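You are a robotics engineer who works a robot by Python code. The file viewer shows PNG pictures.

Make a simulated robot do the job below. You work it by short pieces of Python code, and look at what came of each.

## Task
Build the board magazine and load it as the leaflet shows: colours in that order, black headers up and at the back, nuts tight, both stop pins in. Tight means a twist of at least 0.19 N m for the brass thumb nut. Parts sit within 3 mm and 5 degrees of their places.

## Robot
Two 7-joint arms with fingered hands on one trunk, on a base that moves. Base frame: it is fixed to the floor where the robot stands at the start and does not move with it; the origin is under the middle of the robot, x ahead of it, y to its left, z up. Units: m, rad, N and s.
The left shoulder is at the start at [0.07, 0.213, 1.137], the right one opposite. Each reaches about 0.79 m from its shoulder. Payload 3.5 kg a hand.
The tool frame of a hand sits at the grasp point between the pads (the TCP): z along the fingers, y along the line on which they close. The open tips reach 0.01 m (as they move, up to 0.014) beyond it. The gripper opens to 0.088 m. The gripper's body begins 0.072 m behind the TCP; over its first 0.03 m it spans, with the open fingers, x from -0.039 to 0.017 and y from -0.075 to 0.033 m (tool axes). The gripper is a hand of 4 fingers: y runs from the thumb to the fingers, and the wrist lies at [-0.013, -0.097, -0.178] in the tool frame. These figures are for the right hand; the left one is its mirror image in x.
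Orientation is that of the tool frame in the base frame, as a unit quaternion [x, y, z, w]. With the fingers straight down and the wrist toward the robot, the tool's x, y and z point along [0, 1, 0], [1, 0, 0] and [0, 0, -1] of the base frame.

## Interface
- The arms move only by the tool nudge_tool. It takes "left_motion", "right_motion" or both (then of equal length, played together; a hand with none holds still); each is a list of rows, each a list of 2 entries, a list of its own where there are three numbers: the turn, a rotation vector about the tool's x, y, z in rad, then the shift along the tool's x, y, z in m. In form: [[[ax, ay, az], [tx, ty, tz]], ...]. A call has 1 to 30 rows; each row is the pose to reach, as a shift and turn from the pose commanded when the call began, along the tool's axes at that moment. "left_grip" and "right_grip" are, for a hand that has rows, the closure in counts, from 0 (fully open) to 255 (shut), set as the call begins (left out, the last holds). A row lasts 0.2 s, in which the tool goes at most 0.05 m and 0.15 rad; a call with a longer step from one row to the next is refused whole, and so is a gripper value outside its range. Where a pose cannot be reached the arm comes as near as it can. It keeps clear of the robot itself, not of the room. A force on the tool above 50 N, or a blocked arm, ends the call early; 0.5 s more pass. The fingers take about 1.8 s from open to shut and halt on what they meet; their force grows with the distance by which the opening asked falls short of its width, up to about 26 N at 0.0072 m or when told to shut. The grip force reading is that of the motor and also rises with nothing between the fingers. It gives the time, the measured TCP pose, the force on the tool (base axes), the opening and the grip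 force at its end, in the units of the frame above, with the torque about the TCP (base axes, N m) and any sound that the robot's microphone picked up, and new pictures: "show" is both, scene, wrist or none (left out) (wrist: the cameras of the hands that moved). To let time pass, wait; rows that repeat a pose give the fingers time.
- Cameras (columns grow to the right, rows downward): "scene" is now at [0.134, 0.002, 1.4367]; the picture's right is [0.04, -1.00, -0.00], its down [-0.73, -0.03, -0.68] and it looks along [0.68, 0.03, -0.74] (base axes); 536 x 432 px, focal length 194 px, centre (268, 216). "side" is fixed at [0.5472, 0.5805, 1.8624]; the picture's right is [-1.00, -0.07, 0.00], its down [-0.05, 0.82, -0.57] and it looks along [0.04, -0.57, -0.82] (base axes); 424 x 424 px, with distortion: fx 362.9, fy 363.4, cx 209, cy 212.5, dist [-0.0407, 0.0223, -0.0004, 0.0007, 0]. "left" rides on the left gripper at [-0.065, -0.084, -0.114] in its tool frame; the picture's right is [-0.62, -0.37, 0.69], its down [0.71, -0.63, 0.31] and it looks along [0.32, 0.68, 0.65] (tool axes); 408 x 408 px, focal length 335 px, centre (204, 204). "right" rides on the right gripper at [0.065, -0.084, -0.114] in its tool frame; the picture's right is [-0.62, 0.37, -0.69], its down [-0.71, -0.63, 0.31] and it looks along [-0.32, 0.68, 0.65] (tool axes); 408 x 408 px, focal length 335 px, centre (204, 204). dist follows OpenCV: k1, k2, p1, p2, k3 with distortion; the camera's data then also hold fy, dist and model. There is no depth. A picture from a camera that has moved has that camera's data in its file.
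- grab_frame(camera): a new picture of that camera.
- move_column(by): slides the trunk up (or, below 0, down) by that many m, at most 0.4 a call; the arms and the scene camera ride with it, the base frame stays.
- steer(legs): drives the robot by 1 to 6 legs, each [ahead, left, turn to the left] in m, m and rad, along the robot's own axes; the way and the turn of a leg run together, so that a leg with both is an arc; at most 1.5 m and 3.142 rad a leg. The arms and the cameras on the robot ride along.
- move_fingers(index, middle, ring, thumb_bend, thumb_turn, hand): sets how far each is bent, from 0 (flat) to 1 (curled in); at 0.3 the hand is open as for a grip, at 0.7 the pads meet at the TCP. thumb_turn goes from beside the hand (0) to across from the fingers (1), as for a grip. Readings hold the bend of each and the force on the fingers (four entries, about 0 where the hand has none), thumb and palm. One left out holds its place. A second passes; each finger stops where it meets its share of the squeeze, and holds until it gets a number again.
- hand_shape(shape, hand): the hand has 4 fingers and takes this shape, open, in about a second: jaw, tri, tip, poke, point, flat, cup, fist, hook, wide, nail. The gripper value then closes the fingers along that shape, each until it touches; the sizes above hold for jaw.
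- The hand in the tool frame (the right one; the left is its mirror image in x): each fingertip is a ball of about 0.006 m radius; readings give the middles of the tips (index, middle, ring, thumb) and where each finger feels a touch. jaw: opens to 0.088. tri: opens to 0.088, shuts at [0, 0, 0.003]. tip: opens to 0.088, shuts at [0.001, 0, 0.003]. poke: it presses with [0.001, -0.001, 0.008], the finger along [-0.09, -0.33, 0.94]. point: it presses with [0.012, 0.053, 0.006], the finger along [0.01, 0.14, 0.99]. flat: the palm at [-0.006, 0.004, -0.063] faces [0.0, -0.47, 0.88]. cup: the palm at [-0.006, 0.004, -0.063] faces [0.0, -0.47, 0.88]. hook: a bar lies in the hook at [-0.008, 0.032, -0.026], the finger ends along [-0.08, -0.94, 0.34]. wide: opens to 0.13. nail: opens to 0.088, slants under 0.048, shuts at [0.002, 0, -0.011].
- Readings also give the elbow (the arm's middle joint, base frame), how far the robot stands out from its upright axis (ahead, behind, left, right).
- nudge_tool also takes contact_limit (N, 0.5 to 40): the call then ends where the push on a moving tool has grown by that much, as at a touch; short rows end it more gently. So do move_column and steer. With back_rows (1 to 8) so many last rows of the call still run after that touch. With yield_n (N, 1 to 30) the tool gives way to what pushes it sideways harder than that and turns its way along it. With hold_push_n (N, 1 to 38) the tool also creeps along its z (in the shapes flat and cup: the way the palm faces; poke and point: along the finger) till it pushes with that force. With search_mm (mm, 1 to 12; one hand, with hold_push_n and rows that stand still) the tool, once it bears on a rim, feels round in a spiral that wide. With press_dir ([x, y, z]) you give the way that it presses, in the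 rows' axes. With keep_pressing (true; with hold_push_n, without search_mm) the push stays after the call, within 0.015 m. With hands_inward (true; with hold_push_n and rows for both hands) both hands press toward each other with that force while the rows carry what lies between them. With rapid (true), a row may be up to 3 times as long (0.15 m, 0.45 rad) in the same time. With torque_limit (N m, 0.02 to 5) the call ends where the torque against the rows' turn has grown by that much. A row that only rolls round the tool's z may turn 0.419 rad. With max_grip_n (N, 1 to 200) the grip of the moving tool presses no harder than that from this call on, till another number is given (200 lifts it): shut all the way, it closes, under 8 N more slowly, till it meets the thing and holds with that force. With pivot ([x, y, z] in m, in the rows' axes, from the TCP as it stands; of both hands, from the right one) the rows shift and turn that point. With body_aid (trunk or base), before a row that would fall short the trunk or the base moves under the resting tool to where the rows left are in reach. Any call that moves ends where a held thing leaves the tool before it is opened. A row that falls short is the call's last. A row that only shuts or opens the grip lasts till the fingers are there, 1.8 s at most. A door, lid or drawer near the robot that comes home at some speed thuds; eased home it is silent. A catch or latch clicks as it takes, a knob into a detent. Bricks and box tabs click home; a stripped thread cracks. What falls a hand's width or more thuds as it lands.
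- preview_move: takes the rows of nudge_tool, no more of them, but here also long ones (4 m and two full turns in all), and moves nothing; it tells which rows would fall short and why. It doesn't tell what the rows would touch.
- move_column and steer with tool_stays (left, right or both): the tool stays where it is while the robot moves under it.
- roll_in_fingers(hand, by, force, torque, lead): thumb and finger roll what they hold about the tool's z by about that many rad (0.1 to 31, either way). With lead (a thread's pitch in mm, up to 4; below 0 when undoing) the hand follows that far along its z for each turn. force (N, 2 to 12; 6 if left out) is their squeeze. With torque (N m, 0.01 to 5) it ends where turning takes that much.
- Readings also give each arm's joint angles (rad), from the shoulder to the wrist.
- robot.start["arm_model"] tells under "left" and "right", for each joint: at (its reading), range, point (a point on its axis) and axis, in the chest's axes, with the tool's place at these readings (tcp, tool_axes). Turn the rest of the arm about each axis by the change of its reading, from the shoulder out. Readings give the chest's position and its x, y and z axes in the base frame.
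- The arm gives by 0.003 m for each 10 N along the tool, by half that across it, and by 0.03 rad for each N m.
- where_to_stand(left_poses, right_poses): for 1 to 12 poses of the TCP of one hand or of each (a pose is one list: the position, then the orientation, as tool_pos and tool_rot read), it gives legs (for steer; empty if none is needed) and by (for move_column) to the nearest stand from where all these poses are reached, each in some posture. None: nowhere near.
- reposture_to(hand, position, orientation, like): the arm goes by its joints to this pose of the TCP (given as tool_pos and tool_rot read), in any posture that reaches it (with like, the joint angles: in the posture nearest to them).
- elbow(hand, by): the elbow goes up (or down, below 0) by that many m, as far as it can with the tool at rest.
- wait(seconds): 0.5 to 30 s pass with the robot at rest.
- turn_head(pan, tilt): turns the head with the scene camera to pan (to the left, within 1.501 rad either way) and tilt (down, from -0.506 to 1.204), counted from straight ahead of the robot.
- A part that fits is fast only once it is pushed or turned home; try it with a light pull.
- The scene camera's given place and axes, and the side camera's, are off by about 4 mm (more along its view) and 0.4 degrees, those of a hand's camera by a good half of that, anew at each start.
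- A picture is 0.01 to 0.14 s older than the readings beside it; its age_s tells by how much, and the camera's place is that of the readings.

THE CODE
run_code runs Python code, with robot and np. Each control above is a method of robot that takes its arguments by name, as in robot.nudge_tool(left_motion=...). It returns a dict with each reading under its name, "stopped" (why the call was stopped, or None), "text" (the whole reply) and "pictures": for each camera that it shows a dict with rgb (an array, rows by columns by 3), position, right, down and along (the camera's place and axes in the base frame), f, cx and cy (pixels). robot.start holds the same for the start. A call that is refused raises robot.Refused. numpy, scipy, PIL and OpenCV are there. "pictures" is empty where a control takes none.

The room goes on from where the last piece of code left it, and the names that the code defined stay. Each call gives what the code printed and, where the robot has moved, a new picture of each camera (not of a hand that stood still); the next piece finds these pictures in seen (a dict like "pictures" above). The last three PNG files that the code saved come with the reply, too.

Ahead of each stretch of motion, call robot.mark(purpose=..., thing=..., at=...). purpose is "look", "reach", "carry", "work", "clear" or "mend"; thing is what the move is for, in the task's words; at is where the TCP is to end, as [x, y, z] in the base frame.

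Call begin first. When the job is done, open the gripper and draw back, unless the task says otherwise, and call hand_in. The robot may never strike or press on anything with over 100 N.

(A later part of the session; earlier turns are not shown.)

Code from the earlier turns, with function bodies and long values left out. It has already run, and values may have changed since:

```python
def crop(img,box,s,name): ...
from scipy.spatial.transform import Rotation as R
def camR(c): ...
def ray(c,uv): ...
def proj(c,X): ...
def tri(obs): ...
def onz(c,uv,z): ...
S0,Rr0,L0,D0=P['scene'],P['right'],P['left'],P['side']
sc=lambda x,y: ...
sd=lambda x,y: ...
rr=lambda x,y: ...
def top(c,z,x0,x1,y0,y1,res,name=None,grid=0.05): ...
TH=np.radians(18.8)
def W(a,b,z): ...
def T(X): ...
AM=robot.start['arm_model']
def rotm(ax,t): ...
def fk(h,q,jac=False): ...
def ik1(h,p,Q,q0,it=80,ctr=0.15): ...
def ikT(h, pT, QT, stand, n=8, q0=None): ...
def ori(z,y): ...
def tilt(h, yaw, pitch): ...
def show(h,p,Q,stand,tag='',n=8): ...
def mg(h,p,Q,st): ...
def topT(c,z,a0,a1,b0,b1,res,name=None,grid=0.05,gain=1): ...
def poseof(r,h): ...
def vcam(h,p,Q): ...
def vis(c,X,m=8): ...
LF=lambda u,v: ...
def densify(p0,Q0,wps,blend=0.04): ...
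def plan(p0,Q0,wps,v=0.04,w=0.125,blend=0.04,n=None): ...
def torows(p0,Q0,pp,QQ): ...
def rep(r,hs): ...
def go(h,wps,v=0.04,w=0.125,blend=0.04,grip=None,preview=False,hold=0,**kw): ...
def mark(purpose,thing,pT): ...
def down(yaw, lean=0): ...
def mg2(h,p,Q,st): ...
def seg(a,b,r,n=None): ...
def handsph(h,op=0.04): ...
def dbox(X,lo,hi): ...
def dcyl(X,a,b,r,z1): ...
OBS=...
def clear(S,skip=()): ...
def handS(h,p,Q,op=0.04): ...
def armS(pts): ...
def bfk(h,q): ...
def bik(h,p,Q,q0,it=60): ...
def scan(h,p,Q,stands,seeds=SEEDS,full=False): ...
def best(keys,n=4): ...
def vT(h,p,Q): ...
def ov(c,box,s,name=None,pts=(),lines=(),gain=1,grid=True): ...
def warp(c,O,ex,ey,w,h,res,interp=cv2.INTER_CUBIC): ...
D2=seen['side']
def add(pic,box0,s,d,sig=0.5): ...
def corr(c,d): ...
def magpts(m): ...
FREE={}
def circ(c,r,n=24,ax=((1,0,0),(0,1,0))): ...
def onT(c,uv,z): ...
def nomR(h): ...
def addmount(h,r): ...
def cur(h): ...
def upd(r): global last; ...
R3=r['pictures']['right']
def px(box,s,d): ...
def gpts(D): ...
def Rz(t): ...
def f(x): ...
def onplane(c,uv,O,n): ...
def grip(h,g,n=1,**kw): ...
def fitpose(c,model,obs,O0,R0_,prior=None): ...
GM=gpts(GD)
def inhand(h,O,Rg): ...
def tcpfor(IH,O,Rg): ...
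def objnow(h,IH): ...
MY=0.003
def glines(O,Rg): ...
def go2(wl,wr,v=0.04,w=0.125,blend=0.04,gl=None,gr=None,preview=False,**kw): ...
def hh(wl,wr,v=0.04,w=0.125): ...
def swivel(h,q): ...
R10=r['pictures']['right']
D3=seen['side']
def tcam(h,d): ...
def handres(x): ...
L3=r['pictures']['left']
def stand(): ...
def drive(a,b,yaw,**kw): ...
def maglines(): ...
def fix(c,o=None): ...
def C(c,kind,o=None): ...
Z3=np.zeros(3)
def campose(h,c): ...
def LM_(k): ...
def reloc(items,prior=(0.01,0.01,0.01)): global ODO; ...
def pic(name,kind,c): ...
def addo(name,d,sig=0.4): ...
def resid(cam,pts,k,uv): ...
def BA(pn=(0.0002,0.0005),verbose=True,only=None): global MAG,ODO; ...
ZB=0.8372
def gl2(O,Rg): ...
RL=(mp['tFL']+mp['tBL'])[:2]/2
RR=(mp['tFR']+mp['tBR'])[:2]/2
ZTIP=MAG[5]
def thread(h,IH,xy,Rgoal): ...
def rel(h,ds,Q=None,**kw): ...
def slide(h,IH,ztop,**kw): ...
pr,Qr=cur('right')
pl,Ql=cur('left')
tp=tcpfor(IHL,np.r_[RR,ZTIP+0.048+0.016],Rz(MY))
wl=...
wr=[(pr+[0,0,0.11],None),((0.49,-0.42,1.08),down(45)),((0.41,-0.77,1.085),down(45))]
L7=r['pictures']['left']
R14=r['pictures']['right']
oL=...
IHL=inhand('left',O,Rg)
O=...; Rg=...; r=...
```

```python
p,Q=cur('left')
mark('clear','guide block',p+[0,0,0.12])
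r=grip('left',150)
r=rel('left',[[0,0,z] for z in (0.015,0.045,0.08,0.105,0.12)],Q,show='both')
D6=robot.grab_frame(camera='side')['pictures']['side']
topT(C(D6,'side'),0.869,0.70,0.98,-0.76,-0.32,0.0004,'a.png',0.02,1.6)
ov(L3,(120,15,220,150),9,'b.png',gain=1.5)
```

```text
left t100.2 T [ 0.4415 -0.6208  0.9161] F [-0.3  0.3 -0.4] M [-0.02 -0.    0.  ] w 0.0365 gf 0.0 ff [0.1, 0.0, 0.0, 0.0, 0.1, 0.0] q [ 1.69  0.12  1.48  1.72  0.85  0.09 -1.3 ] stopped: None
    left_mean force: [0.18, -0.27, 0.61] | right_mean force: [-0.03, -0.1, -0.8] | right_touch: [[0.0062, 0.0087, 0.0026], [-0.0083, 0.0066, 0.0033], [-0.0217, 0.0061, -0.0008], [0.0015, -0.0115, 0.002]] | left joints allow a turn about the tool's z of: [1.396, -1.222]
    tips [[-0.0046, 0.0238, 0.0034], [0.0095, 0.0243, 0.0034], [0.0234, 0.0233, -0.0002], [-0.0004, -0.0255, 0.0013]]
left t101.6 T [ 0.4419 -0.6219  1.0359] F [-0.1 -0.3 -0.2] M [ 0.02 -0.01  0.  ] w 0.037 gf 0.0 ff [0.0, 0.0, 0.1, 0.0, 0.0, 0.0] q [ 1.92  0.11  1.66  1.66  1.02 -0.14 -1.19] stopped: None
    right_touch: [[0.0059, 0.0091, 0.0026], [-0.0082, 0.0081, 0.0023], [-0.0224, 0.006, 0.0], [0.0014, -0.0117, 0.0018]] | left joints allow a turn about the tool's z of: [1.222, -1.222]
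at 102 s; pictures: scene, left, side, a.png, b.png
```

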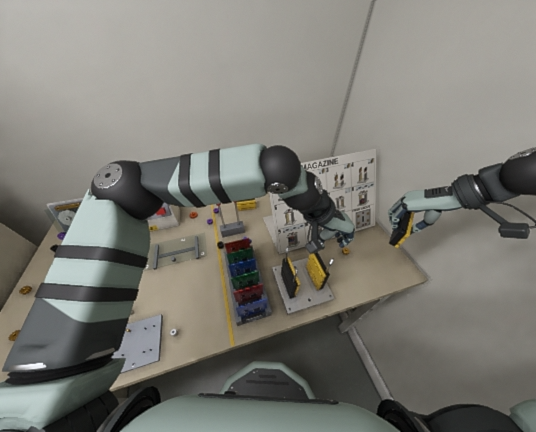

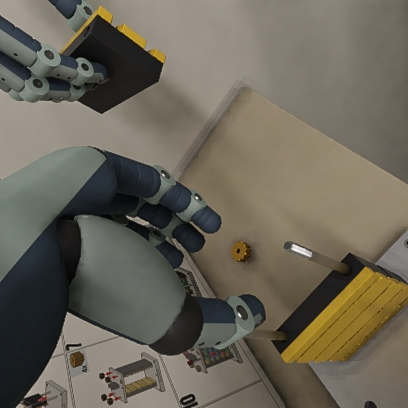

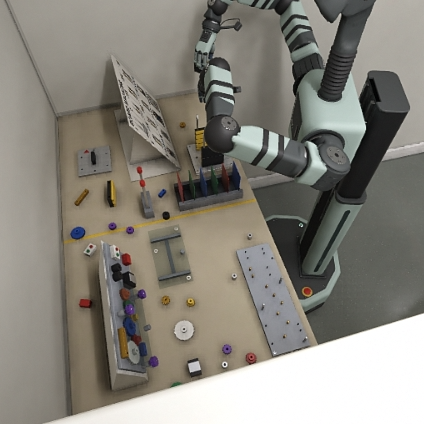

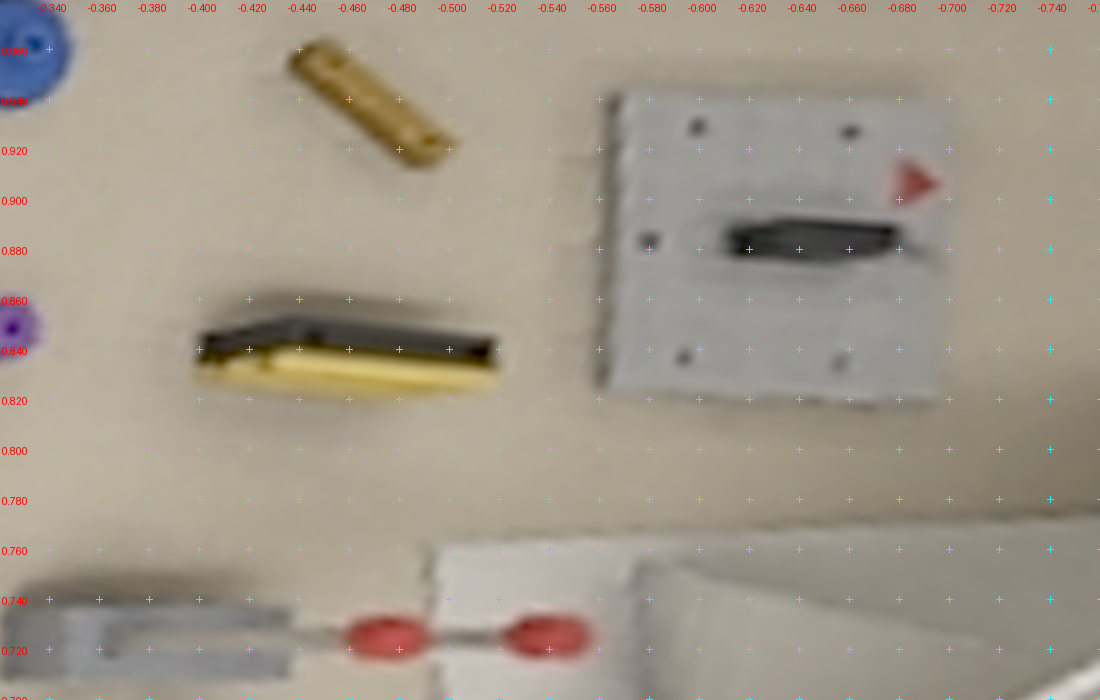

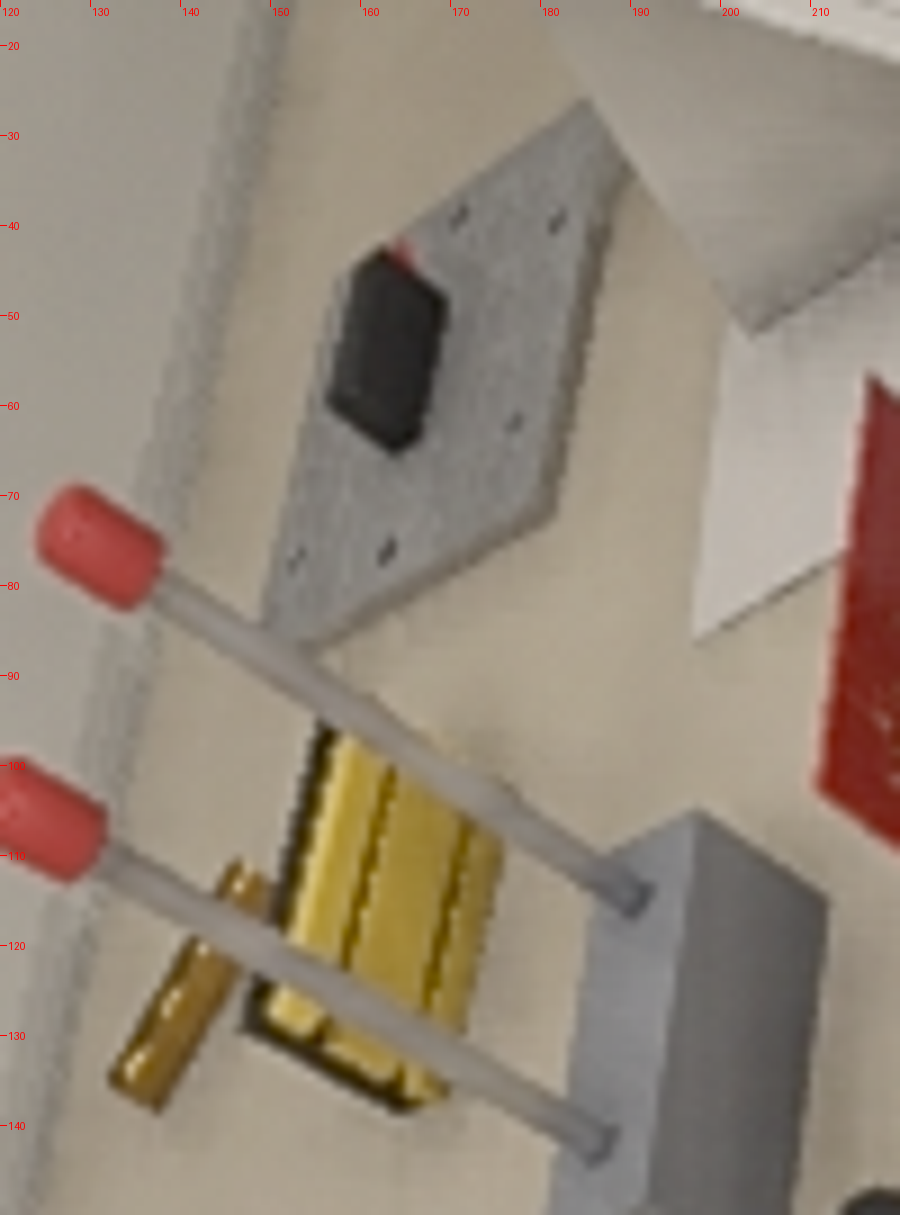

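```python
d6=C(D6,'side');l3=C(L3,'left',Z3);l0=C(L0,'left',Z3);c3=C(R3,'right',Z3);c10=C(R10,'right',Z3)
sdp=lambda a,b:proj(d6,W(a,b,0.869));l3p=lambda x,y:(120+x/9,15+y/9)
def tT(o):
    X,e=tri(o);return T(X),e
for n,s_,l_ in [('rod far-left',(0.9288,-0.599),(296,559)),('near-left',(0.8365,-0.594),(513,422)),('near-right',(0.8345,-0.6563),(557,219)),('rear pin',(0.8835,-0.580),(387,550))]:
    print(n,tT([(d6,sdp(*s_)),(l3,l3p(*l_))]))
print('handle top near-left',tT([(l3,l3p(338,398)),(c3,(200+905/8,30+48/8))]),'bottom near-left',tT([(l3,l3p(417,442)),(c3,(200+805/8,30+122/8))]),'bottom near-right',tT([(l3,l3p(447,305)),(c3,(200+910/8,30+247/8))]))
print('G6 hole L',tT([(d6,sdp(0.8452,-0.446)),(l0,(204+803/6,313/6))]),'hole R',tT([(d6,sdp(0.8395,-0.5095)),(l0,(204+941/6,97/6))]))
print('prop foot',onT(l3,l3p(752,335),0.824),'foot corner',onT(l3,l3p(693,645),0.823))
o6=px((204,0),6,dict(hp=(803,313),hm=(941,97),otp=(767,344),ytp=(812,362),ybp=(884,443),obp=(835,433),otm=(937,73)))
O6,Rg6=fitpose(l0,GM,o6,(0.842,-0.478,0.869),Rz(np.radians(85)),prior=[1,1,0.0005,0.002,0.002,0.1]);print(O6,np.degrees(R.from_matrix(Rg6).as_euler('xyz')))
ov(d6,(100,40,200,190),8,'a.png',gain=1.3)
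```

```text
rod far-left (array([ 0.9383, -0.6389,  0.8268]), [array([-0. ,  0.3]), array([-0.1, -0.4])])
near-left (array([ 0.8419, -0.6336,  0.8278]), [array([-0. ,  0.1]), array([-0. , -0.2])])
near-right (array([ 0.8401, -0.7   ,  0.8263]), [array([-0. ,  0.1]), array([-0. , -0.2])])
rear pin (array([ 0.891 , -0.6183,  0.8277]), [array([-0. ,  0.3]), array([-0.1, -0.4])])
handle top near-left (array([ 0.8782, -0.6378,  0.8584]), [array([-0.2,  0.3]), array([0.2, 0.3])]) bottom near-left (array([ 0.881 , -0.6432,  0.8311]), [array([-0.4,  0.6]), array([0.4, 0.8])]) bottom near-right (array([ 0.8788, -0.6913,  0.8299]), [array([ 0.2, -0.3]), array([-0.1, -0.4])])
G6 hole L (array([ 0.8455, -0.448 ,  0.8664]), [array([0., 0.]), array([-0. , -0.1])]) hole R (array([ 0.8403, -0.5149,  0.8641]), [array([-0.1, -0.2]), array([-0. ,  0.5])])
prop foot [ 0.7549 -0.6148  0.824 ] foot corner [ 0.7613 -0.5301  0.823 ]
   res [-0.2  0.1 -0.3  1.3 -0.8 -0.3  0.9 -1.6  0.3  0.7 -0.5  0.4  0.5 -0.5 -0.   0.   0.  -0.3  0.  -0.1] sd [0.5 0.4 0.5 2.  2.  8.2]
[ 0.8396 -0.4778  0.869 ] [-0.001   0.076  83.1641]
at 102 s; pictures: a.png
```

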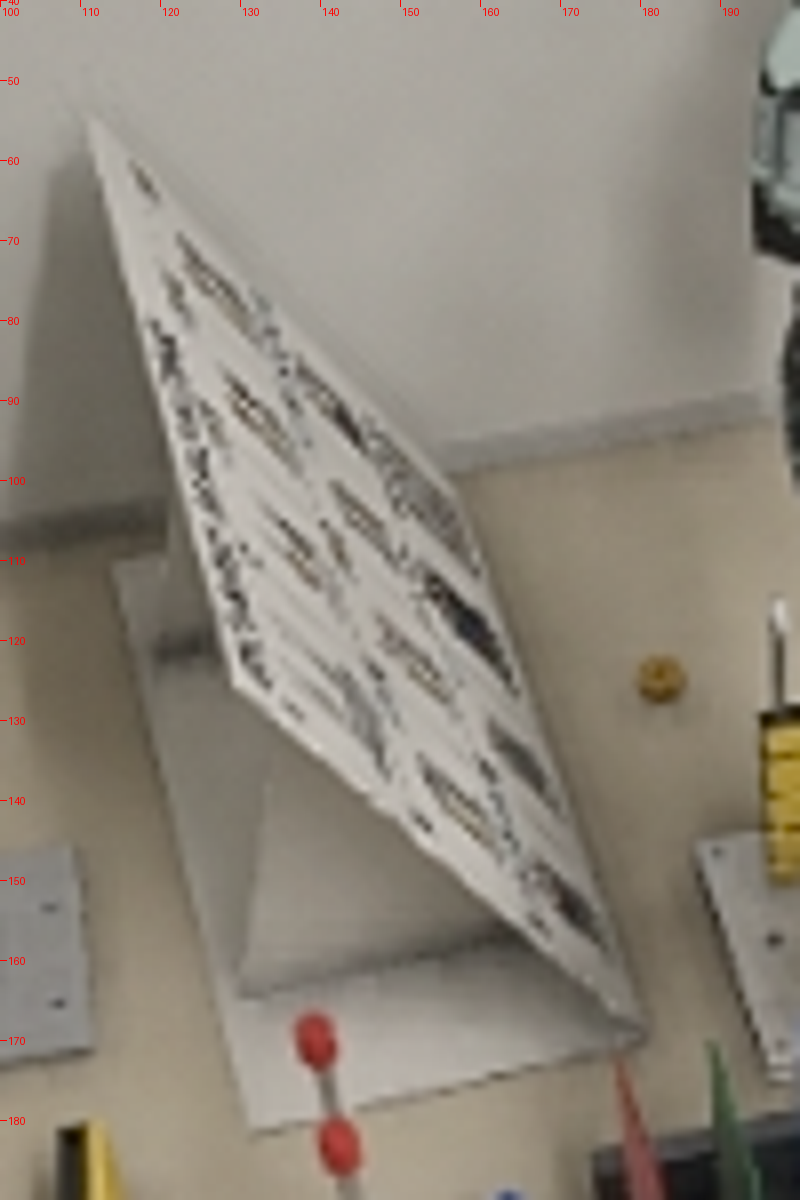

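```python
stn=stand();Rc=Rz(stn[2]);c0=np.r_[stn[:2],0]
def body(x,y,z): return c0+Rc@np.array([x,y,z])
L_=[]
for z in (0.85,0.95,1.05,1.15,1.25): L_.append([body(x,y,z) for x,y in ((0.134,0.12),(0.134,-0.12),(-0.05,-0.12),(-0.05,0.12),(0.134,0.12))])
L_.append([body(0.25*np.cos(t),0.25*np.sin(t),0.15) for t in np.linspace(0,6.283,30)])
L_.append([body(-0.05,0.06,z) for z in (0.2,1.2)])
ov(C(D6,'side'),(220,0,424,340),4,'a.png',gain=1.5,lines=L_)
ov(C(D6,'side'),(220,0,424,340),4,'b.png',gain=1.5)
```

```text
at 102 s; pictures: a.png, b.png
```

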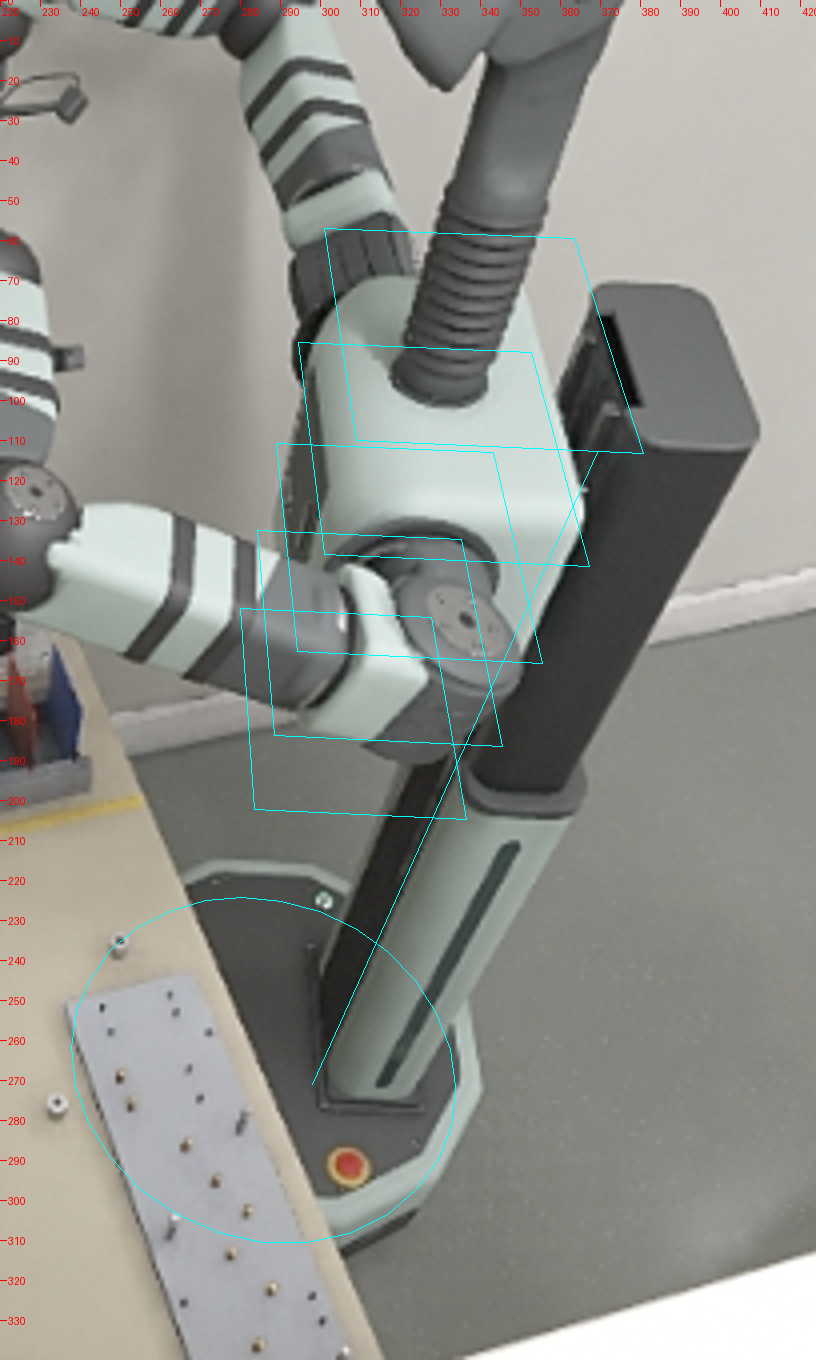

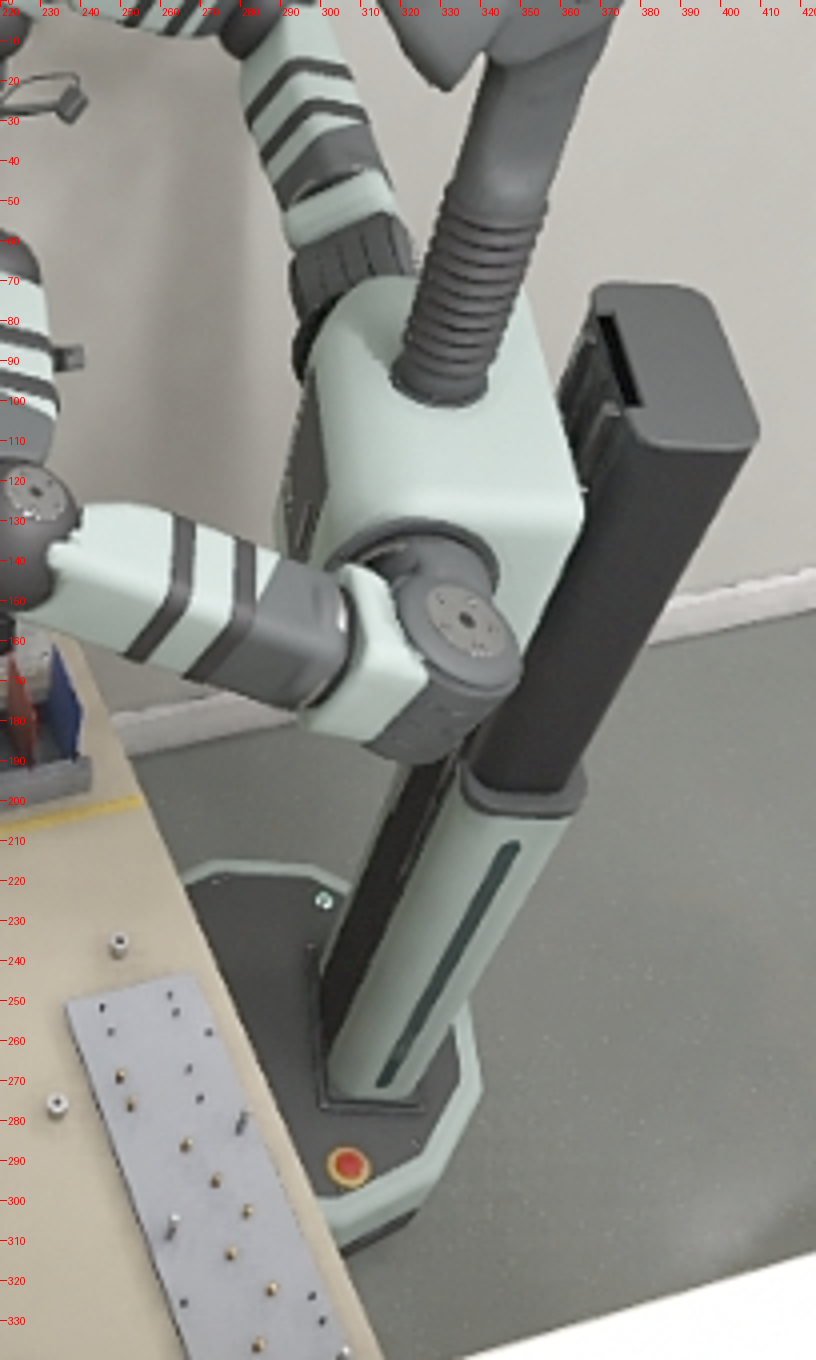

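```python
Rc=Rz(-TH);c0=np.zeros(3);L_=[]
for z in (0.8,0.9,1.0): L_.append([body(x,y,z) for x,y in ((0.134,0.11),(0.134,-0.11),(-0.05,-0.11),(-0.05,0.11),(0.134,0.11))])
ov(C(D3,'side'),(300,100,424,330),5,'a.png',gain=1.5,lines=L_)
ov(C(D2,'side'),(300,100,424,330),5,'b.png',gain=1.5,lines=L_)
```

```text
at 102 s; pictures: a.png, b.png
```

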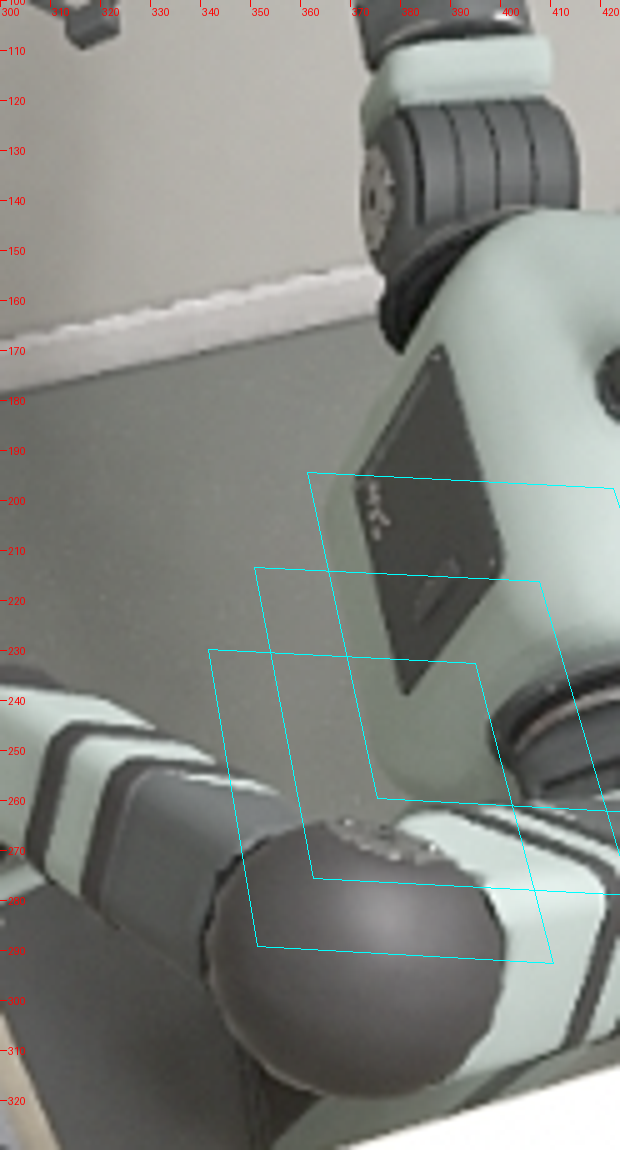

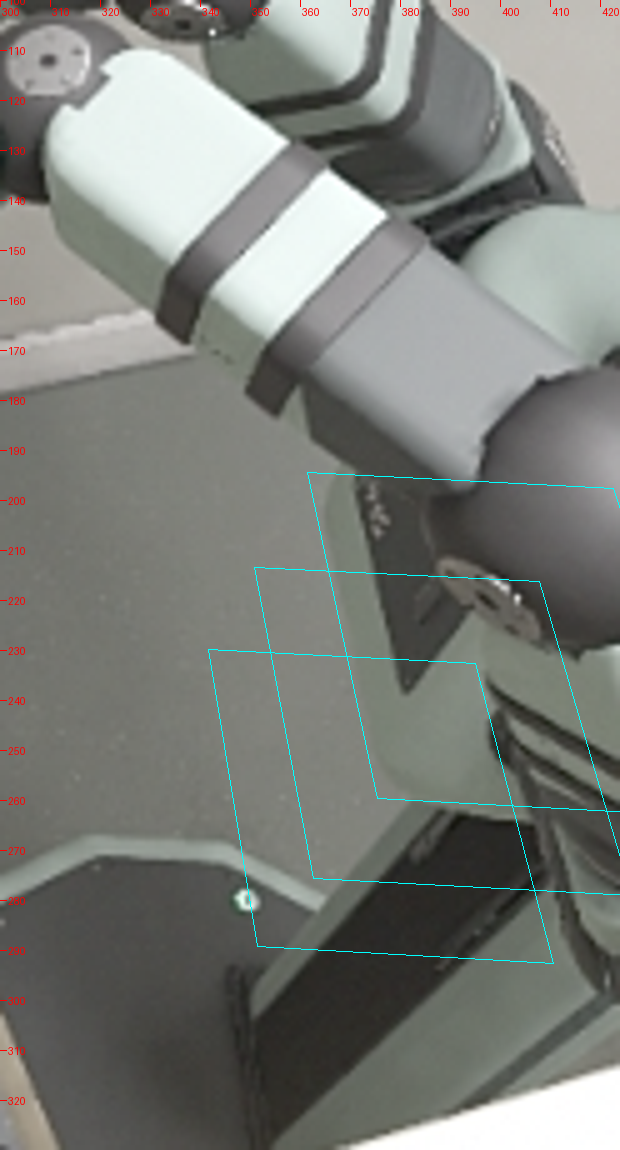

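```python
lTL,lTR,lBL=FREE['lTL'],FREE['lTR'],FREE['lBL']
le1=(lTR-lTL)/np.linalg.norm(lTR-lTL);le2=(lBL-lTL);le2-=le1*(le1@le2);lh=np.linalg.norm(le2);le2/=lh;LM=np.array([le1,le2,np.cross(le1,le2)]).T
def dprop(X):
    n=np.array([0.205,0,0.065]);n/=np.linalg.norm(n);d1=(X-[0.757,0,0.824])@n
    return np.maximum.reduce([d1,np.abs(X[...,1]+0.745)-0.132,X[...,2]-1.04,0.6-X[...,0]])
OBS.update({'prop':dprop,'pin1':lambda X:dcyl(X,0.7223,-0.3724,0.008,1.002),'pin2':lambda X:dcyl(X,0.7223,-0.4285,0.008,1.002),'table':lambda X:dbox(X,(0.342,-0.97,0.79),(1.02,0.31,0.822)),'mag':lambda X:dbox(X,(0.41,-0.63,0.8),(0.495,-0.518,1.004))})
def bik2(h,p,Q,sw,q0,it=50):
    lo,hi=AM[h]['_rg'].T;lo=lo.copy();lo[3]=0.3;q=np.clip(q0,lo+.02,hi-.02);S=AM[h]['_pt'][1];sg=1 if h=='left' else -1
    w=p+Q@np.array([0.013*sg,-0.097,-0.178]);u=w-S;u/=np.linalg.norm(u,axis=1,keepdims=True)
    up=np.array([0,0,1.])-u*u[:,2:3];up/=np.linalg.norm(up,axis=1,keepdims=True);out=np.cross(up,u)*sg
    n=-np.sin(sw)[:,None]*up+np.cos(sw)[:,None]*out;dd=np.cos(sw)[:,None]*up+np.sin(sw)[:,None]*out
    for k in range(it):
        pp,QQ,pts,axs=bfk(h,q)
        e=np.c_[p-pp,0.3*R.from_matrix(Q@QQ.transpose(0,2,1)).as_rotvec(),-np.einsum('ni,ni->n',pts[:,3]-S,n)]
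        Je=np.einsum('nji,ni->nj',np.cross(axs,pts[:,3:4]-pts),n);Je[:,3:]=0
        J=np.concatenate([np.cross(axs,pp[:,None]-pts),0.3*axs,Je[...,None]],2).transpose(0,2,1)
        dq=(J.transpose(0,2,1)@np.linalg.solve(J@J.transpose(0,2,1)+2e-4*np.eye(7),e[...,None]))[...,0]
        dq*=np.minimum(1,0.35/(np.abs(dq).max(1,keepdims=True)+1e-9));q=np.clip(q+dq,lo+.02,hi-.02)
    pp,QQ,pts,axs=bfk(h,q)
    err=np.linalg.norm(p-pp,axis=1)+0.3*R.from_matrix(Q@QQ.transpose(0,2,1)).magnitude()+np.abs(np.einsum('ni,ni->n',pts[:,3]-S,n))
    ts=np.linspace(0,1,5)[None,:,None];fa=np.concatenate([pts[:,3:4]*(1-ts)+pts[:,5:6]*ts,pp[:,None]],1)
    body=np.minimum(dbox(fa,(-0.06,-0.12,-0.17),(0.134,0.12,0.08)),np.linalg.norm(fa-[0.06,0,0.3],axis=-1)-0.11).min(1)-0.06
    ok=(err<0.003)&(body>0)&(np.einsum('ni,ni->n',pts[:,3]-S,dd)>0)
    return q,np.where(ok,np.minimum(q-lo,hi-q).min(1),-1),pts
def armclear(pts,skip=('table',)):
    X=[];r_=[]
    for i,j,rad,n in ((5,4,0.036,4),(4,3,0.044,10),(3,1,0.055,8)):
        for t in np.linspace(0,1,n): X.append(pts[:,i]*(1-t)+pts[:,j]*t);r_.append(rad if (i!=4 or t>0.2) else 0.037)
    X=np.stack(X,1);return np.min([(f(X)-np.array(r_)).min(1) for k,f in OBS.items() if k not in skip],0)
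def scan2(h,p,Q,stands,sws):
    S=np.repeat(np.array(stands,float),len(sws),0);sw=np.tile(np.radians(sws),len(stands))
    Rc=R.from_rotvec(np.c_[0*S[:,0],0*S[:,0],S[:,2]]).as_matrix();c=S[:,[0,1,3]]
    q0=np.tile([1.9,0.3,0.5,1.3,0.5,0,-0.3],(len(S),1));q0[:,2]=sw
    q,m,pts=bik2(h,np.einsum('nji,nj->ni',Rc,np.array(p)-c),Rc.transpose(0,2,1)@Q,sw,q0)
    pts=np.einsum('nij,nkj->nki',Rc,pts)+c[:,None];cl=armclear(pts)
    sh=(len(stands),len(sws));return m.reshape(sh),cl.reshape(sh),q.reshape(sh+(7,))
stands=[(a,b,y,z) for a in (0.2,0.27) for b in (-0.55,-0.47,-0.39,-0.31) for y in (-0.9,-0.6,-0.33) for z in (1.2,1.27)]
sws=[-20,0,20,40,60]
RES={}
for nm,p_,yw,lns in (('G6',(0.8385,-0.4795,0.853),-5.5,(10,0,-60)),('lid',(0.888,-0.664,0.845),-2.4,(0,-15,-30,-45,-60))):
    for ln in lns:
        pp=np.array(p_)+([0,-0.012,0] if (nm=='G6' and ln>=0) else [0,0,0])
        m,cl,q=scan2('left',pp,down(yw,ln),stands,sws);sc_=np.where(m>0.12,cl,-1);RES[nm,ln]=(m,cl,q)
        idx=np.dstack(np.unravel_index(np.argsort(-sc_,axis=None),sc_.shape))[0][:3]
        print(nm,ln,'hand',clear(handS('left',pp,down(yw,ln),0.035),('table',)),[(stands[i],sws[j],round(float(m[i,j]),2),round(float(cl[i,j]),3)) for i,j in idx])
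```

```text
G6 10 hand (np.float64(0.017), 'leaf') [((0.2, -0.55, -0.9, 1.27), 60, 0.44, 0.015), ((0.27, -0.31, -0.33, 1.27), 60, 0.19, 0.014), ((0.2, -0.55, -0.6, 1.27), 60, 0.7, 0.012)]
G6 0 hand (np.float64(0.014), 'pin2') [((0.27, -0.31, -0.9, 1.27), -20, 0.31, 0.012), ((0.27, -0.31, -0.9, 1.2), -20, 0.28, 0.012), ((0.27, -0.39, -0.6, 1.27), -20, 0.12, 0.012)]
G6 -60 hand (np.float64(0.014), 'pin1') [((0.2, -0.39, -0.6, 1.27), -20, 0.44, 0.027), ((0.27, -0.31, -0.33, 1.27), 0, 0.24, 0.027), ((0.27, -0.39, -0.33, 1.27), -20, 0.25, 0.027)]
lid 0 hand (np.float64(0.049), 'leaf') [((0.27, -0.55, -0.9, 1.27), 60, 0.59, 0.031), ((0.27, -0.55, -0.9, 1.2), 60, 0.36, 0.027), ((0.27, -0.47, -0.9, 1.27), 60, 0.5, 0.026)]
lid -15 hand (np.float64(0.057), 'leaf') [((0.27, -0.55, -0.9, 1.27), 40, 0.79, 0.032), ((0.27, -0.55, -0.9, 1.27), 20, 0.79, 0.028), ((0.27, -0.55, -0.9, 1.2), 40, 0.62, 0.028)]
lid -30 hand (np.float64(0.053), 'prop') [((0.27, -0.47, -0.9, 1.2), 60, 0.74, 0.043), ((0.27, -0.47, -0.9, 1.27), 60, 0.92, 0.04), ((0.27, -0.39, -0.9, 1.2), 60, 0.94, 0.04)]
lid -45 hand (np.float64(0.054), 'prop') [((0.27, -0.47, -0.9, 1.2), 20, 0.77, 0.05), ((0.27, -0.47, -0.9, 1.27), 20, 0.91, 0.048), ((0.27, -0.39, -0.9, 1.2), 40, 0.92, 0.043)]
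lid -60 hand (np.float64(0.057), 'prop') [((0.27, -0.47, -0.9, 1.2), 0, 0.39, 0.035), ((0.27, -0.47, -0.9, 1.27), 0, 0.5, 0.034), ((0.27, -0.39, -0.9, 1.2), 0, 0.75, 0.032)]
at 102 s; pictures: none, as the robot has not moved
```

```python
def pitched(Q,deg): return Q@R.from_rotvec([np.radians(deg),0,0]).as_matrix()
print(np.round(pitched(down(0),-10)@[0,-0.097,-0.178],3))
stands=[(a,b,y,z) for a in (0.13,0.17,0.21,0.25) for b in (-0.55,-0.48,-0.41,-0.34) for y in (-1.0,-0.8,-0.6,-0.4) for z in (1.16,1.26)]
sws=[0,20,40]
def summ(p_,Q): 
    m,cl,q=scan2('left',p_,Q,stands,sws);return m,cl
Q6=pitched(down(-5.5),-10);p6=np.array([0.8385,-0.490,0.855])
print('G6 hand',[clear(handS('left',p6+[0,0,z],Q6,0.04),('table',)) for z in (0,0.03,0.06,0.09,0.12,0.15,0.2)])
A={'G6':summ(p6,Q6),'G6hi':summ(p6+[0,0,0.06],Q6),'lR':summ((0.441,-0.62,1.05),down(-94)),'lRlo':summ((0.441,-0.62,0.965),down(-94))}
for ln in (0,-20,-35):
    A['lid%d'%ln]=summ((0.888,-0.664,0.845),down(-2.4,ln));A['put%d'%ln]=summ((0.447,-0.574,1.03),down(-90,ln))
def score(keys):
    s=np.min([np.where(A[k][0]>0.12,np.minimum(A[k][1],0.04)+0.01*np.minimum(A[k][0],0.6),-1).max(1) for k in keys],0);i=np.argsort(-s)[:3]
    print(keys)
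    for j in i: print('  ',stands[j],round(s[j],3),{k:[(round(float(a),2),round(float(b)*1000)) for a,b in zip(A[k][0][j],A[k][1][j])] for k in keys})
score(['G6','G6hi','lR','lRlo'])
for ln in (0,-20,-35): score(['G6','lR','lid%d'%ln,'put%d'%ln])
```

```text
[-0.126  0.     0.158]
G6 hand [(np.float64(-0.002), 'pin2'), (np.float64(0.005), 'pin2'), (np.float64(0.006), 'leaf'), (np.float64(-0.009), 'leaf'), (np.float64(-0.022), 'leaf'), (np.float64(0.003), 'leaf'), (np.float64(0.053), 'leaf')]
['G6', 'G6hi', 'lR', 'lRlo']
   (0.25, -0.34, -0.8, 1.26) 0.002 {'G6': [(0.51, -4), (0.61, -4), (0.49, -4)], 'G6hi': [(0.5, 29), (0.55, 29), (0.35, 29)], 'lR': [(0.06, 152), (0.19, 152), (0.2, 152)], 'lRlo': [(-1.0, 88), (0.14, 100), (0.28, 98)]}
   (0.17, -0.34, -0.8, 1.16) 0.002 {'G6': [(0.61, -4), (0.75, -4), (0.57, -4)], 'G6hi': [(0.59, 33), (0.72, 33), (0.48, 33)], 'lR': [(0.04, 152), (0.2, 152), (0.27, 152)], 'lRlo': [(0.18, 101), (0.24, 100), (0.24, 100)]}
   (0.17, -0.34, -0.8, 1.26) 0.002 {'G6': [(0.63, -4), (0.84, -4), (0.76, -4)], 'G6hi': [(0.62, 33), (0.79, 33), (0.64, 33)], 'lR': [(0.15, 152), (0.24, 152), (0.25, 152)], 'lRlo': [(0.04, 98), (0.32, 97), (0.33, 96)]}
['G6', 'lR', 'lid0', 'put0']
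   (0.13, -0.55, -1.0, 1.16) -1.0 {'G6': [(0.5, -4), (0.15, -4), (-1.0, 25)], 'lR': [(-1.0, 116), (-1.0, 112), (-1.0, 57)], 'lid0': [(0.91, -20), (0.89, -16), (0.73, -14)], 'put0': [(-1.0, 116), (-1.0, 116), (-1.0, 81)]}
   (0.13, -0.55, -1.0, 1.26) -1.0 {'G6': [(0.88, -4), (0.72, -4), (-1.0, 191)], 'lR': [(-1.0, 199), (-1.0, 166), (-1.0, 134)], 'lid0': [(0.82, -15), (0.79, -11), (0.76, -8)], 'put0': [(-1.0, 199), (-1.0, 173), (-1.0, 189)]}
   (0.13, -0.55, -0.8, 1.16) -1.0 {'G6': [(0.71, -4), (0.58, -4), (0.45, -4)], 'lR': [(-1.0, 133), (-1.0, 99), (-1.0, 64)], 'lid0': [(0.78, -30), (0.83, -24), (0.68, -22)], 'put0': [(-1.0, 133), (-1.0, 96), (-1.0, 113)]}
['G6', 'lR', 'lid-20', 'put-20']
   (0.25, -0.34, -0.6, 1.16) -0.02 {'G6': [(0.29, -4), (0.54, -4), (0.36, -4)], 'lR': [(-1.0, 152), (0.28, 152), (0.38, 152)], 'lid-20': [(0.21, -39), (0.35, -37), (0.45, -25)], 'put-20': [(0.1, 117), (0.21, 117), (0.21, 117)]}
   (0.25, -0.41, -0.4, 1.16) -0.026 {'G6': [(0.22, -4), (0.48, -4), (0.49, -4)], 'lR': [(-1.0, 140), (0.23, 152), (0.25, 152)], 'lid-20': [(0.1, -42), (0.25, -39), (0.36, -29)], 'put-20': [(0.06, 117), (0.13, 117), (0.13, 117)]}
   (0.21, -0.34, -0.8, 1.26) -0.028 {'G6': [(0.57, -4), (0.74, -4), (0.65, -4)], 'lR': [(0.11, 152), (0.21, 152), (0.21, 152)], 'lid-20': [(0.32, -43), (0.25, -39), (0.21, -30)], 'put-20': [(0.13, 117), (0.13, 117), (0.13, 117)]}
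['G6', 'lR', 'lid-35', 'put-35']
   (0.25, -0.34, -0.8, 1.26) 0.002 {'G6': [(0.51, -4), (0.61, -4), (0.49, -4)], 'lR': [(0.06, 152), (0.19, 152), (0.2, 152)], 'lid-35': [(0.47, -9), (0.65, 7), (0.73, 22)], 'put-35': [(0.12, 100), (0.16, 100), (0.15, 100)]}
   (0.17, -0.34, -0.8, 1.16) 0.002 {'G6': [(0.61, -4), (0.75, -4), (0.57, -4)], 'lR': [(0.04, 152), (0.2, 152), (0.27, 152)], 'lid-35': [(0.57, -1), (0.6, 8), (0.59, 17)], 'put-35': [(0.28, 100), (0.27, 100), (0.26, 100)]}
   (0.21, -0.34, -0.8, 1.16) 0.002 {'G6': [(0.55, -4), (0.65, -4), (0.44, -4)], 'lR': [(-1.0, 146), (0.2, 152), (0.24, 152)], 'lid-35': [(0.52, -6), (0.72, 7), (0.84, 22)], 'put-35': [(0.18, 100), (0.17, 100), (0.17, 100)]}
at 102 s; pictures: none, as the robot has not moved
```

```python
stands=[(a,b,y,z) for a in (0.17,0.21,0.25,0.29) for b in (-0.48,-0.41,-0.34,-0.27) for y in (-1.1,-0.95,-0.8,-0.6) for z in (1.18,1.26)]
sws=[10,30,50]
Q6=pitched(down(-5.5),10);p6=np.array([0.8385,-0.488,0.855])
print('G6 hand',[clear(handS('left',p6+[0,0,z],Q6,0.04),('table',)) for z in (0,0.03,0.06,0.09,0.12,0.15,0.2)])
A={'G6':summ(p6,Q6),'G6hi':summ(p6+[0,0.02,0.09],Q6),'lR':summ((0.441,-0.62,1.05),down(-94)),'lRlo':summ((0.441,-0.62,0.965),down(-94))}
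for ln in (-30,-45):
    A['lid%d'%ln]=summ((0.888,-0.664,0.845),down(-2.4,ln));A['put%d'%ln]=summ((0.447,-0.574,1.03),down(-90,ln))
score(['G6','G6hi','lR','lRlo'])
for ln in (-30,-45): score(['G6','lR','lid%d'%ln,'put%d'%ln]);score(['lid%d'%ln,'put%d'%ln]);score(['lid%d'%ln,'G6'])
```

```text
G6 hand [(np.float64(0.038), 'pin2'), (np.float64(0.042), 'leaf'), (np.float64(0.027), 'leaf'), (np.float64(0.015), 'leaf'), (np.float64(0.025), 'leaf'), (np.float64(0.048), 'leaf'), (np.float64(0.084), 'leaf')]
['G6', 'G6hi', 'lR', 'lRlo']
   (0.17, -0.27, -0.95, 1.26) 0.044 {'G6': [(0.84, 36), (0.74, 38), (0.56, 38)], 'G6hi': [(0.87, 76), (0.68, 76), (0.43, 76)], 'lR': [(0.33, 152), (0.38, 152), (0.39, 152)], 'lRlo': [(0.25, 99), (0.46, 98), (0.47, 96)]}
   (0.21, -0.27, -0.8, 1.26) 0.044 {'G6': [(0.62, 37), (0.69, 38), (0.52, 38)], 'G6hi': [(0.66, 76), (0.64, 76), (0.38, 76)], 'lR': [(0.16, 152), (0.39, 152), (0.51, 152)], 'lRlo': [(0.05, 100), (0.29, 99), (0.49, 97)]}
   (0.21, -0.34, -0.6, 1.26) 0.044 {'G6': [(0.51, 37), (0.68, 38), (0.56, 38)], 'G6hi': [(0.56, 76), (0.69, 76), (0.43, 76)], 'lR': [(0.13, 152), (0.35, 152), (0.39, 152)], 'lRlo': [(-1.0, 95), (0.22, 98), (0.42, 96)]}
['G6', 'lR', 'lid-30', 'put-30']
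   (0.29, -0.27, -0.95, 1.18) 0.032 {'G6': [(0.7, 36), (0.58, 36), (0.29, 38)], 'lR': [(0.21, 152), (0.38, 152), (0.4, 152)], 'lid-30': [(0.58, -8), (0.78, 9), (0.86, 26)], 'put-30': [(0.17, 102), (0.16, 102), (0.16, 102)]}
   (0.29, -0.27, -0.95, 1.26) 0.03 {'G6': [(0.7, 35), (0.66, 38), (0.43, 38)], 'lR': [(0.13, 152), (0.33, 152), (0.39, 152)], 'lid-30': [(0.56, -8), (0.72, 8), (0.74, 24)], 'put-30': [(0.22, 102), (0.21, 102), (0.21, 102)]}
   (0.29, -0.27, -0.8, 1.18) 0.027 {'G6': [(0.53, 37), (0.57, 37), (0.29, 38)], 'lR': [(0.18, 152), (0.34, 152), (0.41, 152)], 'lid-30': [(0.4, -7), (0.56, 6), (0.69, 21)], 'put-30': [(0.25, 102), (0.29, 102), (0.29, 102)]}
['lid-30', 'put-30']
   (0.29, -0.27, -0.95, 1.18) 0.032 {'lid-30': [(0.58, -8), (0.78, 9), (0.86, 26)], 'put-30': [(0.17, 102), (0.16, 102), (0.16, 102)]}
   (0.29, -0.27, -0.95, 1.26) 0.03 {'lid-30': [(0.56, -8), (0.72, 8), (0.74, 24)], 'put-30': [(0.22, 102), (0.21, 102), (0.21, 102)]}
   (0.29, -0.27, -0.8, 1.18) 0.027 {'lid-30': [(0.4, -7), (0.56, 6), (0.69, 21)], 'put-30': [(0.25, 102), (0.29, 102), (0.29, 102)]}
['lid-30', 'G6']
   (0.29, -0.34, -1.1, 1.26) 0.044 {'lid-30': [(0.89, 13), (1.0, 26), (1.01, 40)], 'G6': [(0.57, 37), (0.59, 38), (0.5, 38)]}
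   (0.29, -0.41, -0.95, 1.26) 0.044 {'lid-30': [(0.83, 19), (0.92, 30), (0.92, 42)], 'G6': [(0.53, 38), (0.55, 38), (0.57, 38)]}
   (0.29, -0.48, -0.8, 1.26) 0.044 {'lid-30': [(0.79, 22), (0.87, 31), (0.88, 40)], 'G6': [(0.52, 38), (0.53, 38), (0.55, 38)]}
['G6', 'lR', 'lid-45', 'put-45']
   (0.29, -0.27, -0.95, 1.26) 0.043 {'G6': [(0.7, 35), (0.66, 38), (0.43, 38)], 'lR': [(0.13, 152), (0.33, 152), (0.39, 152)], 'lid-45': [(0.61, 25), (0.78, 41), (0.82, 34)], 'put-45': [(0.25, 100), (0.29, 100), (0.28, 100)]}
   (0.25, -0.27, -1.1, 1.26) 0.042 {'G6': [(0.88, 36), (0.73, 38), (0.51, 38)], 'lR': [(0.21, 152), (0.22, 152), (0.23, 152)], 'lid-45': [(0.82, 25), (0.82, 37), (0.82, 27)], 'put-45': [(0.23, 100), (0.21, 100), (0.21, 100)]}
   (0.29, -0.27, -0.95, 1.18) 0.042 {'G6': [(0.7, 36), (0.58, 36), (0.29, 38)], 'lR': [(0.21, 152), (0.38, 152), (0.4, 152)], 'lid-45': [(0.63, 26), (0.84, 42), (1.03, 37)], 'put-45': [(0.22, 100), (0.2, 100), (0.2, 100)]}
['lid-45', 'put-45']
   (0.29, -0.27, -0.95, 1.26) 0.043 {'lid-45': [(0.61, 25), (0.78, 41), (0.82, 34)], 'put-45': [(0.25, 100), (0.29, 100), (0.28, 100)]}
   (0.25, -0.27, -1.1, 1.26) 0.042 {'lid-45': [(0.82, 25), (0.82, 37), (0.82, 27)], 'put-45': [(0.23, 100), (0.21, 100), (0.21, 100)]}
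   (0.29, -0.27, -0.95, 1.18) 0.042 {'lid-45': [(0.63, 26), (0.84, 42), (1.03, 37)], 'put-45': [(0.22, 100), (0.2, 100), (0.2, 100)]}
['lid-45', 'G6']
   (0.29, -0.34, -0.95, 1.26) 0.044 {'lid-45': [(0.74, 28), (0.96, 51), (1.08, 42)], 'G6': [(0.67, 36), (0.69, 38), (0.48, 38)]}
   (0.29, -0.34, -0.8, 1.26) 0.044 {'lid-45': [(0.55, 25), (0.74, 45), (0.91, 35)], 'G6': [(0.66, 35), (0.72, 38), (0.48, 38)]}
   (0.25, -0.41, -0.8, 1.26) 0.044 {'lid-45': [(0.74, 26), (0.94, 40), (0.98, 25)], 'G6': [(0.77, 38), (0.79, 38), (0.62, 38)]}
at 102 s; pictures: none, as the robot has not moved
```

```python
pr,Qr=cur('right')
oR=px((40,150),5,dict(hp=(702,379),otp=(669,239),jtp=(582,338),ytp=(538,391),obp=(366,372),ybp=(236,499),ybm=(763,1067),ytm=(1130,1093),jtm=(1147,1025)))
O,Rg=fitpose(C(R14,'right'),GM,oR,pr+Qr@[-0.01,0.003,-0.016],Rz(np.radians(130)));IHR=inhand('right',O,Rg);print(IHR[0],np.degrees(R.from_matrix(Rg).as_euler('xyz')))
tp=tcpfor(IHR,np.r_[RL,ZTIP+0.048+0.014],Rz(np.pi+MY))
wl=[((0.50,-0.46,1.065),down(-88)),((0.60,-0.17,1.01),down(-50)),((0.59,-0.08,1.0),down(-25))]
wr=[((0.425,-0.62,1.08),down(75)),tp]
print(hh(wl,wr));go2(wl,wr,preview=True)
```

```text
res [-0.   0.   0.2 -0.7 -0.2  0.4  0.1 -0.3  0.2 -0.4 -0.   1.1  0.  -0.2 -0.4 -0.6  0.1  0.8] sd [0.2 0.1 0.2 2.7 2.8 2.4]
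[-0.0106  0.0011 -0.0142] [ -1.5759  -1.5152 130.6883]
[0.077 0.091 0.11  0.131 0.154 0.179 0.205 0.231 0.255 0.28  0.305 0.33  0.354 0.368 0.362 0.358 0.356]
17 rows; every row is in reach
left fingertips at the last pose, as now bent (base frame): [[0.608, 0.108, 0.997], [0.609, 0.122, 0.997], [0.611, 0.136, 1.0], [0.559, 0.118, 0.998]]
right fingertips at the last pose, as now bent (base frame): [[0.576, -0.351, 1.047], [0.59, -0.346, 1.048], [0.604, -0.341, 1.051], [0.591, -0.374, 1.049]]
at 102 s; pictures: scene, side
```

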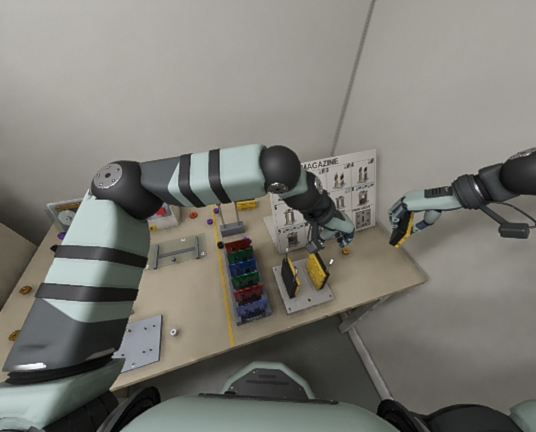

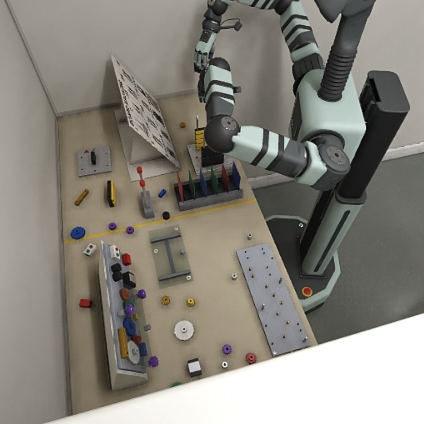

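```python
mark('carry','guide block',(0.441,-0.53,0.966))
r=go2(wl,wr,gl=125,show='wrist')
R15=r['pictures']['right'];O,Rg=objnow('right',IHR)
ov(C(R15,'right'),(0,130,290,408),4.6,'a.png',gain=1.6,lines=maglines()+gl2(O,Rg),pts=[FREE[k] for k in ('HB','HF','sBL','sBR','sFL','sFR')])
```

```text
left t106.2 T [ 0.5899 -0.0796  1.0004] F [ 0.   0.7 -0.4] M [0.01 0.03 0.02] w 0.0437 gf 0.1 ff [0.0, 0.0, 0.1, 0.0, 0.0, 0.1] q [ 1.96  1.74  1.7   2.18  1.43 -0.03 -1.22] stopped: None
right t106.2 T [ 0.4385 -0.5291  1.05  ] F [-0.3  1.3  0.1] M [0.03 0.05 0.03] w 0.012 gf 26.2 ff [15.4, 6.3, 4.2, 0.0, 25.8, 0.0] q [ 2.25  0.66  1.23  1.96  0.76 -0.82 -1.86] stopped: None
    right_touch: [[0.0071, 0.0096, 0.0032], [-0.0077, 0.0069, 0.0025], [-0.0228, 0.0055, 0.0005], [0.0014, -0.0122, 0.0018]] | left joints allow a turn about the tool's z of: [0.698, -0.175] | right joints allow a turn about the tool's z of: [3.316, -1.571]
     left err mm [0.8 1.3 0.7] deg [0.08 0.15 0.04] elbow [0.313  0.1133 1.1276]
     right err mm [-1.8  1.  -0. ] deg [-0.05  0.12 -0.06] elbow [ 0.2386 -0.791   1.2828]
at 106 s; pictures: scene, right, left, side, a.png
```

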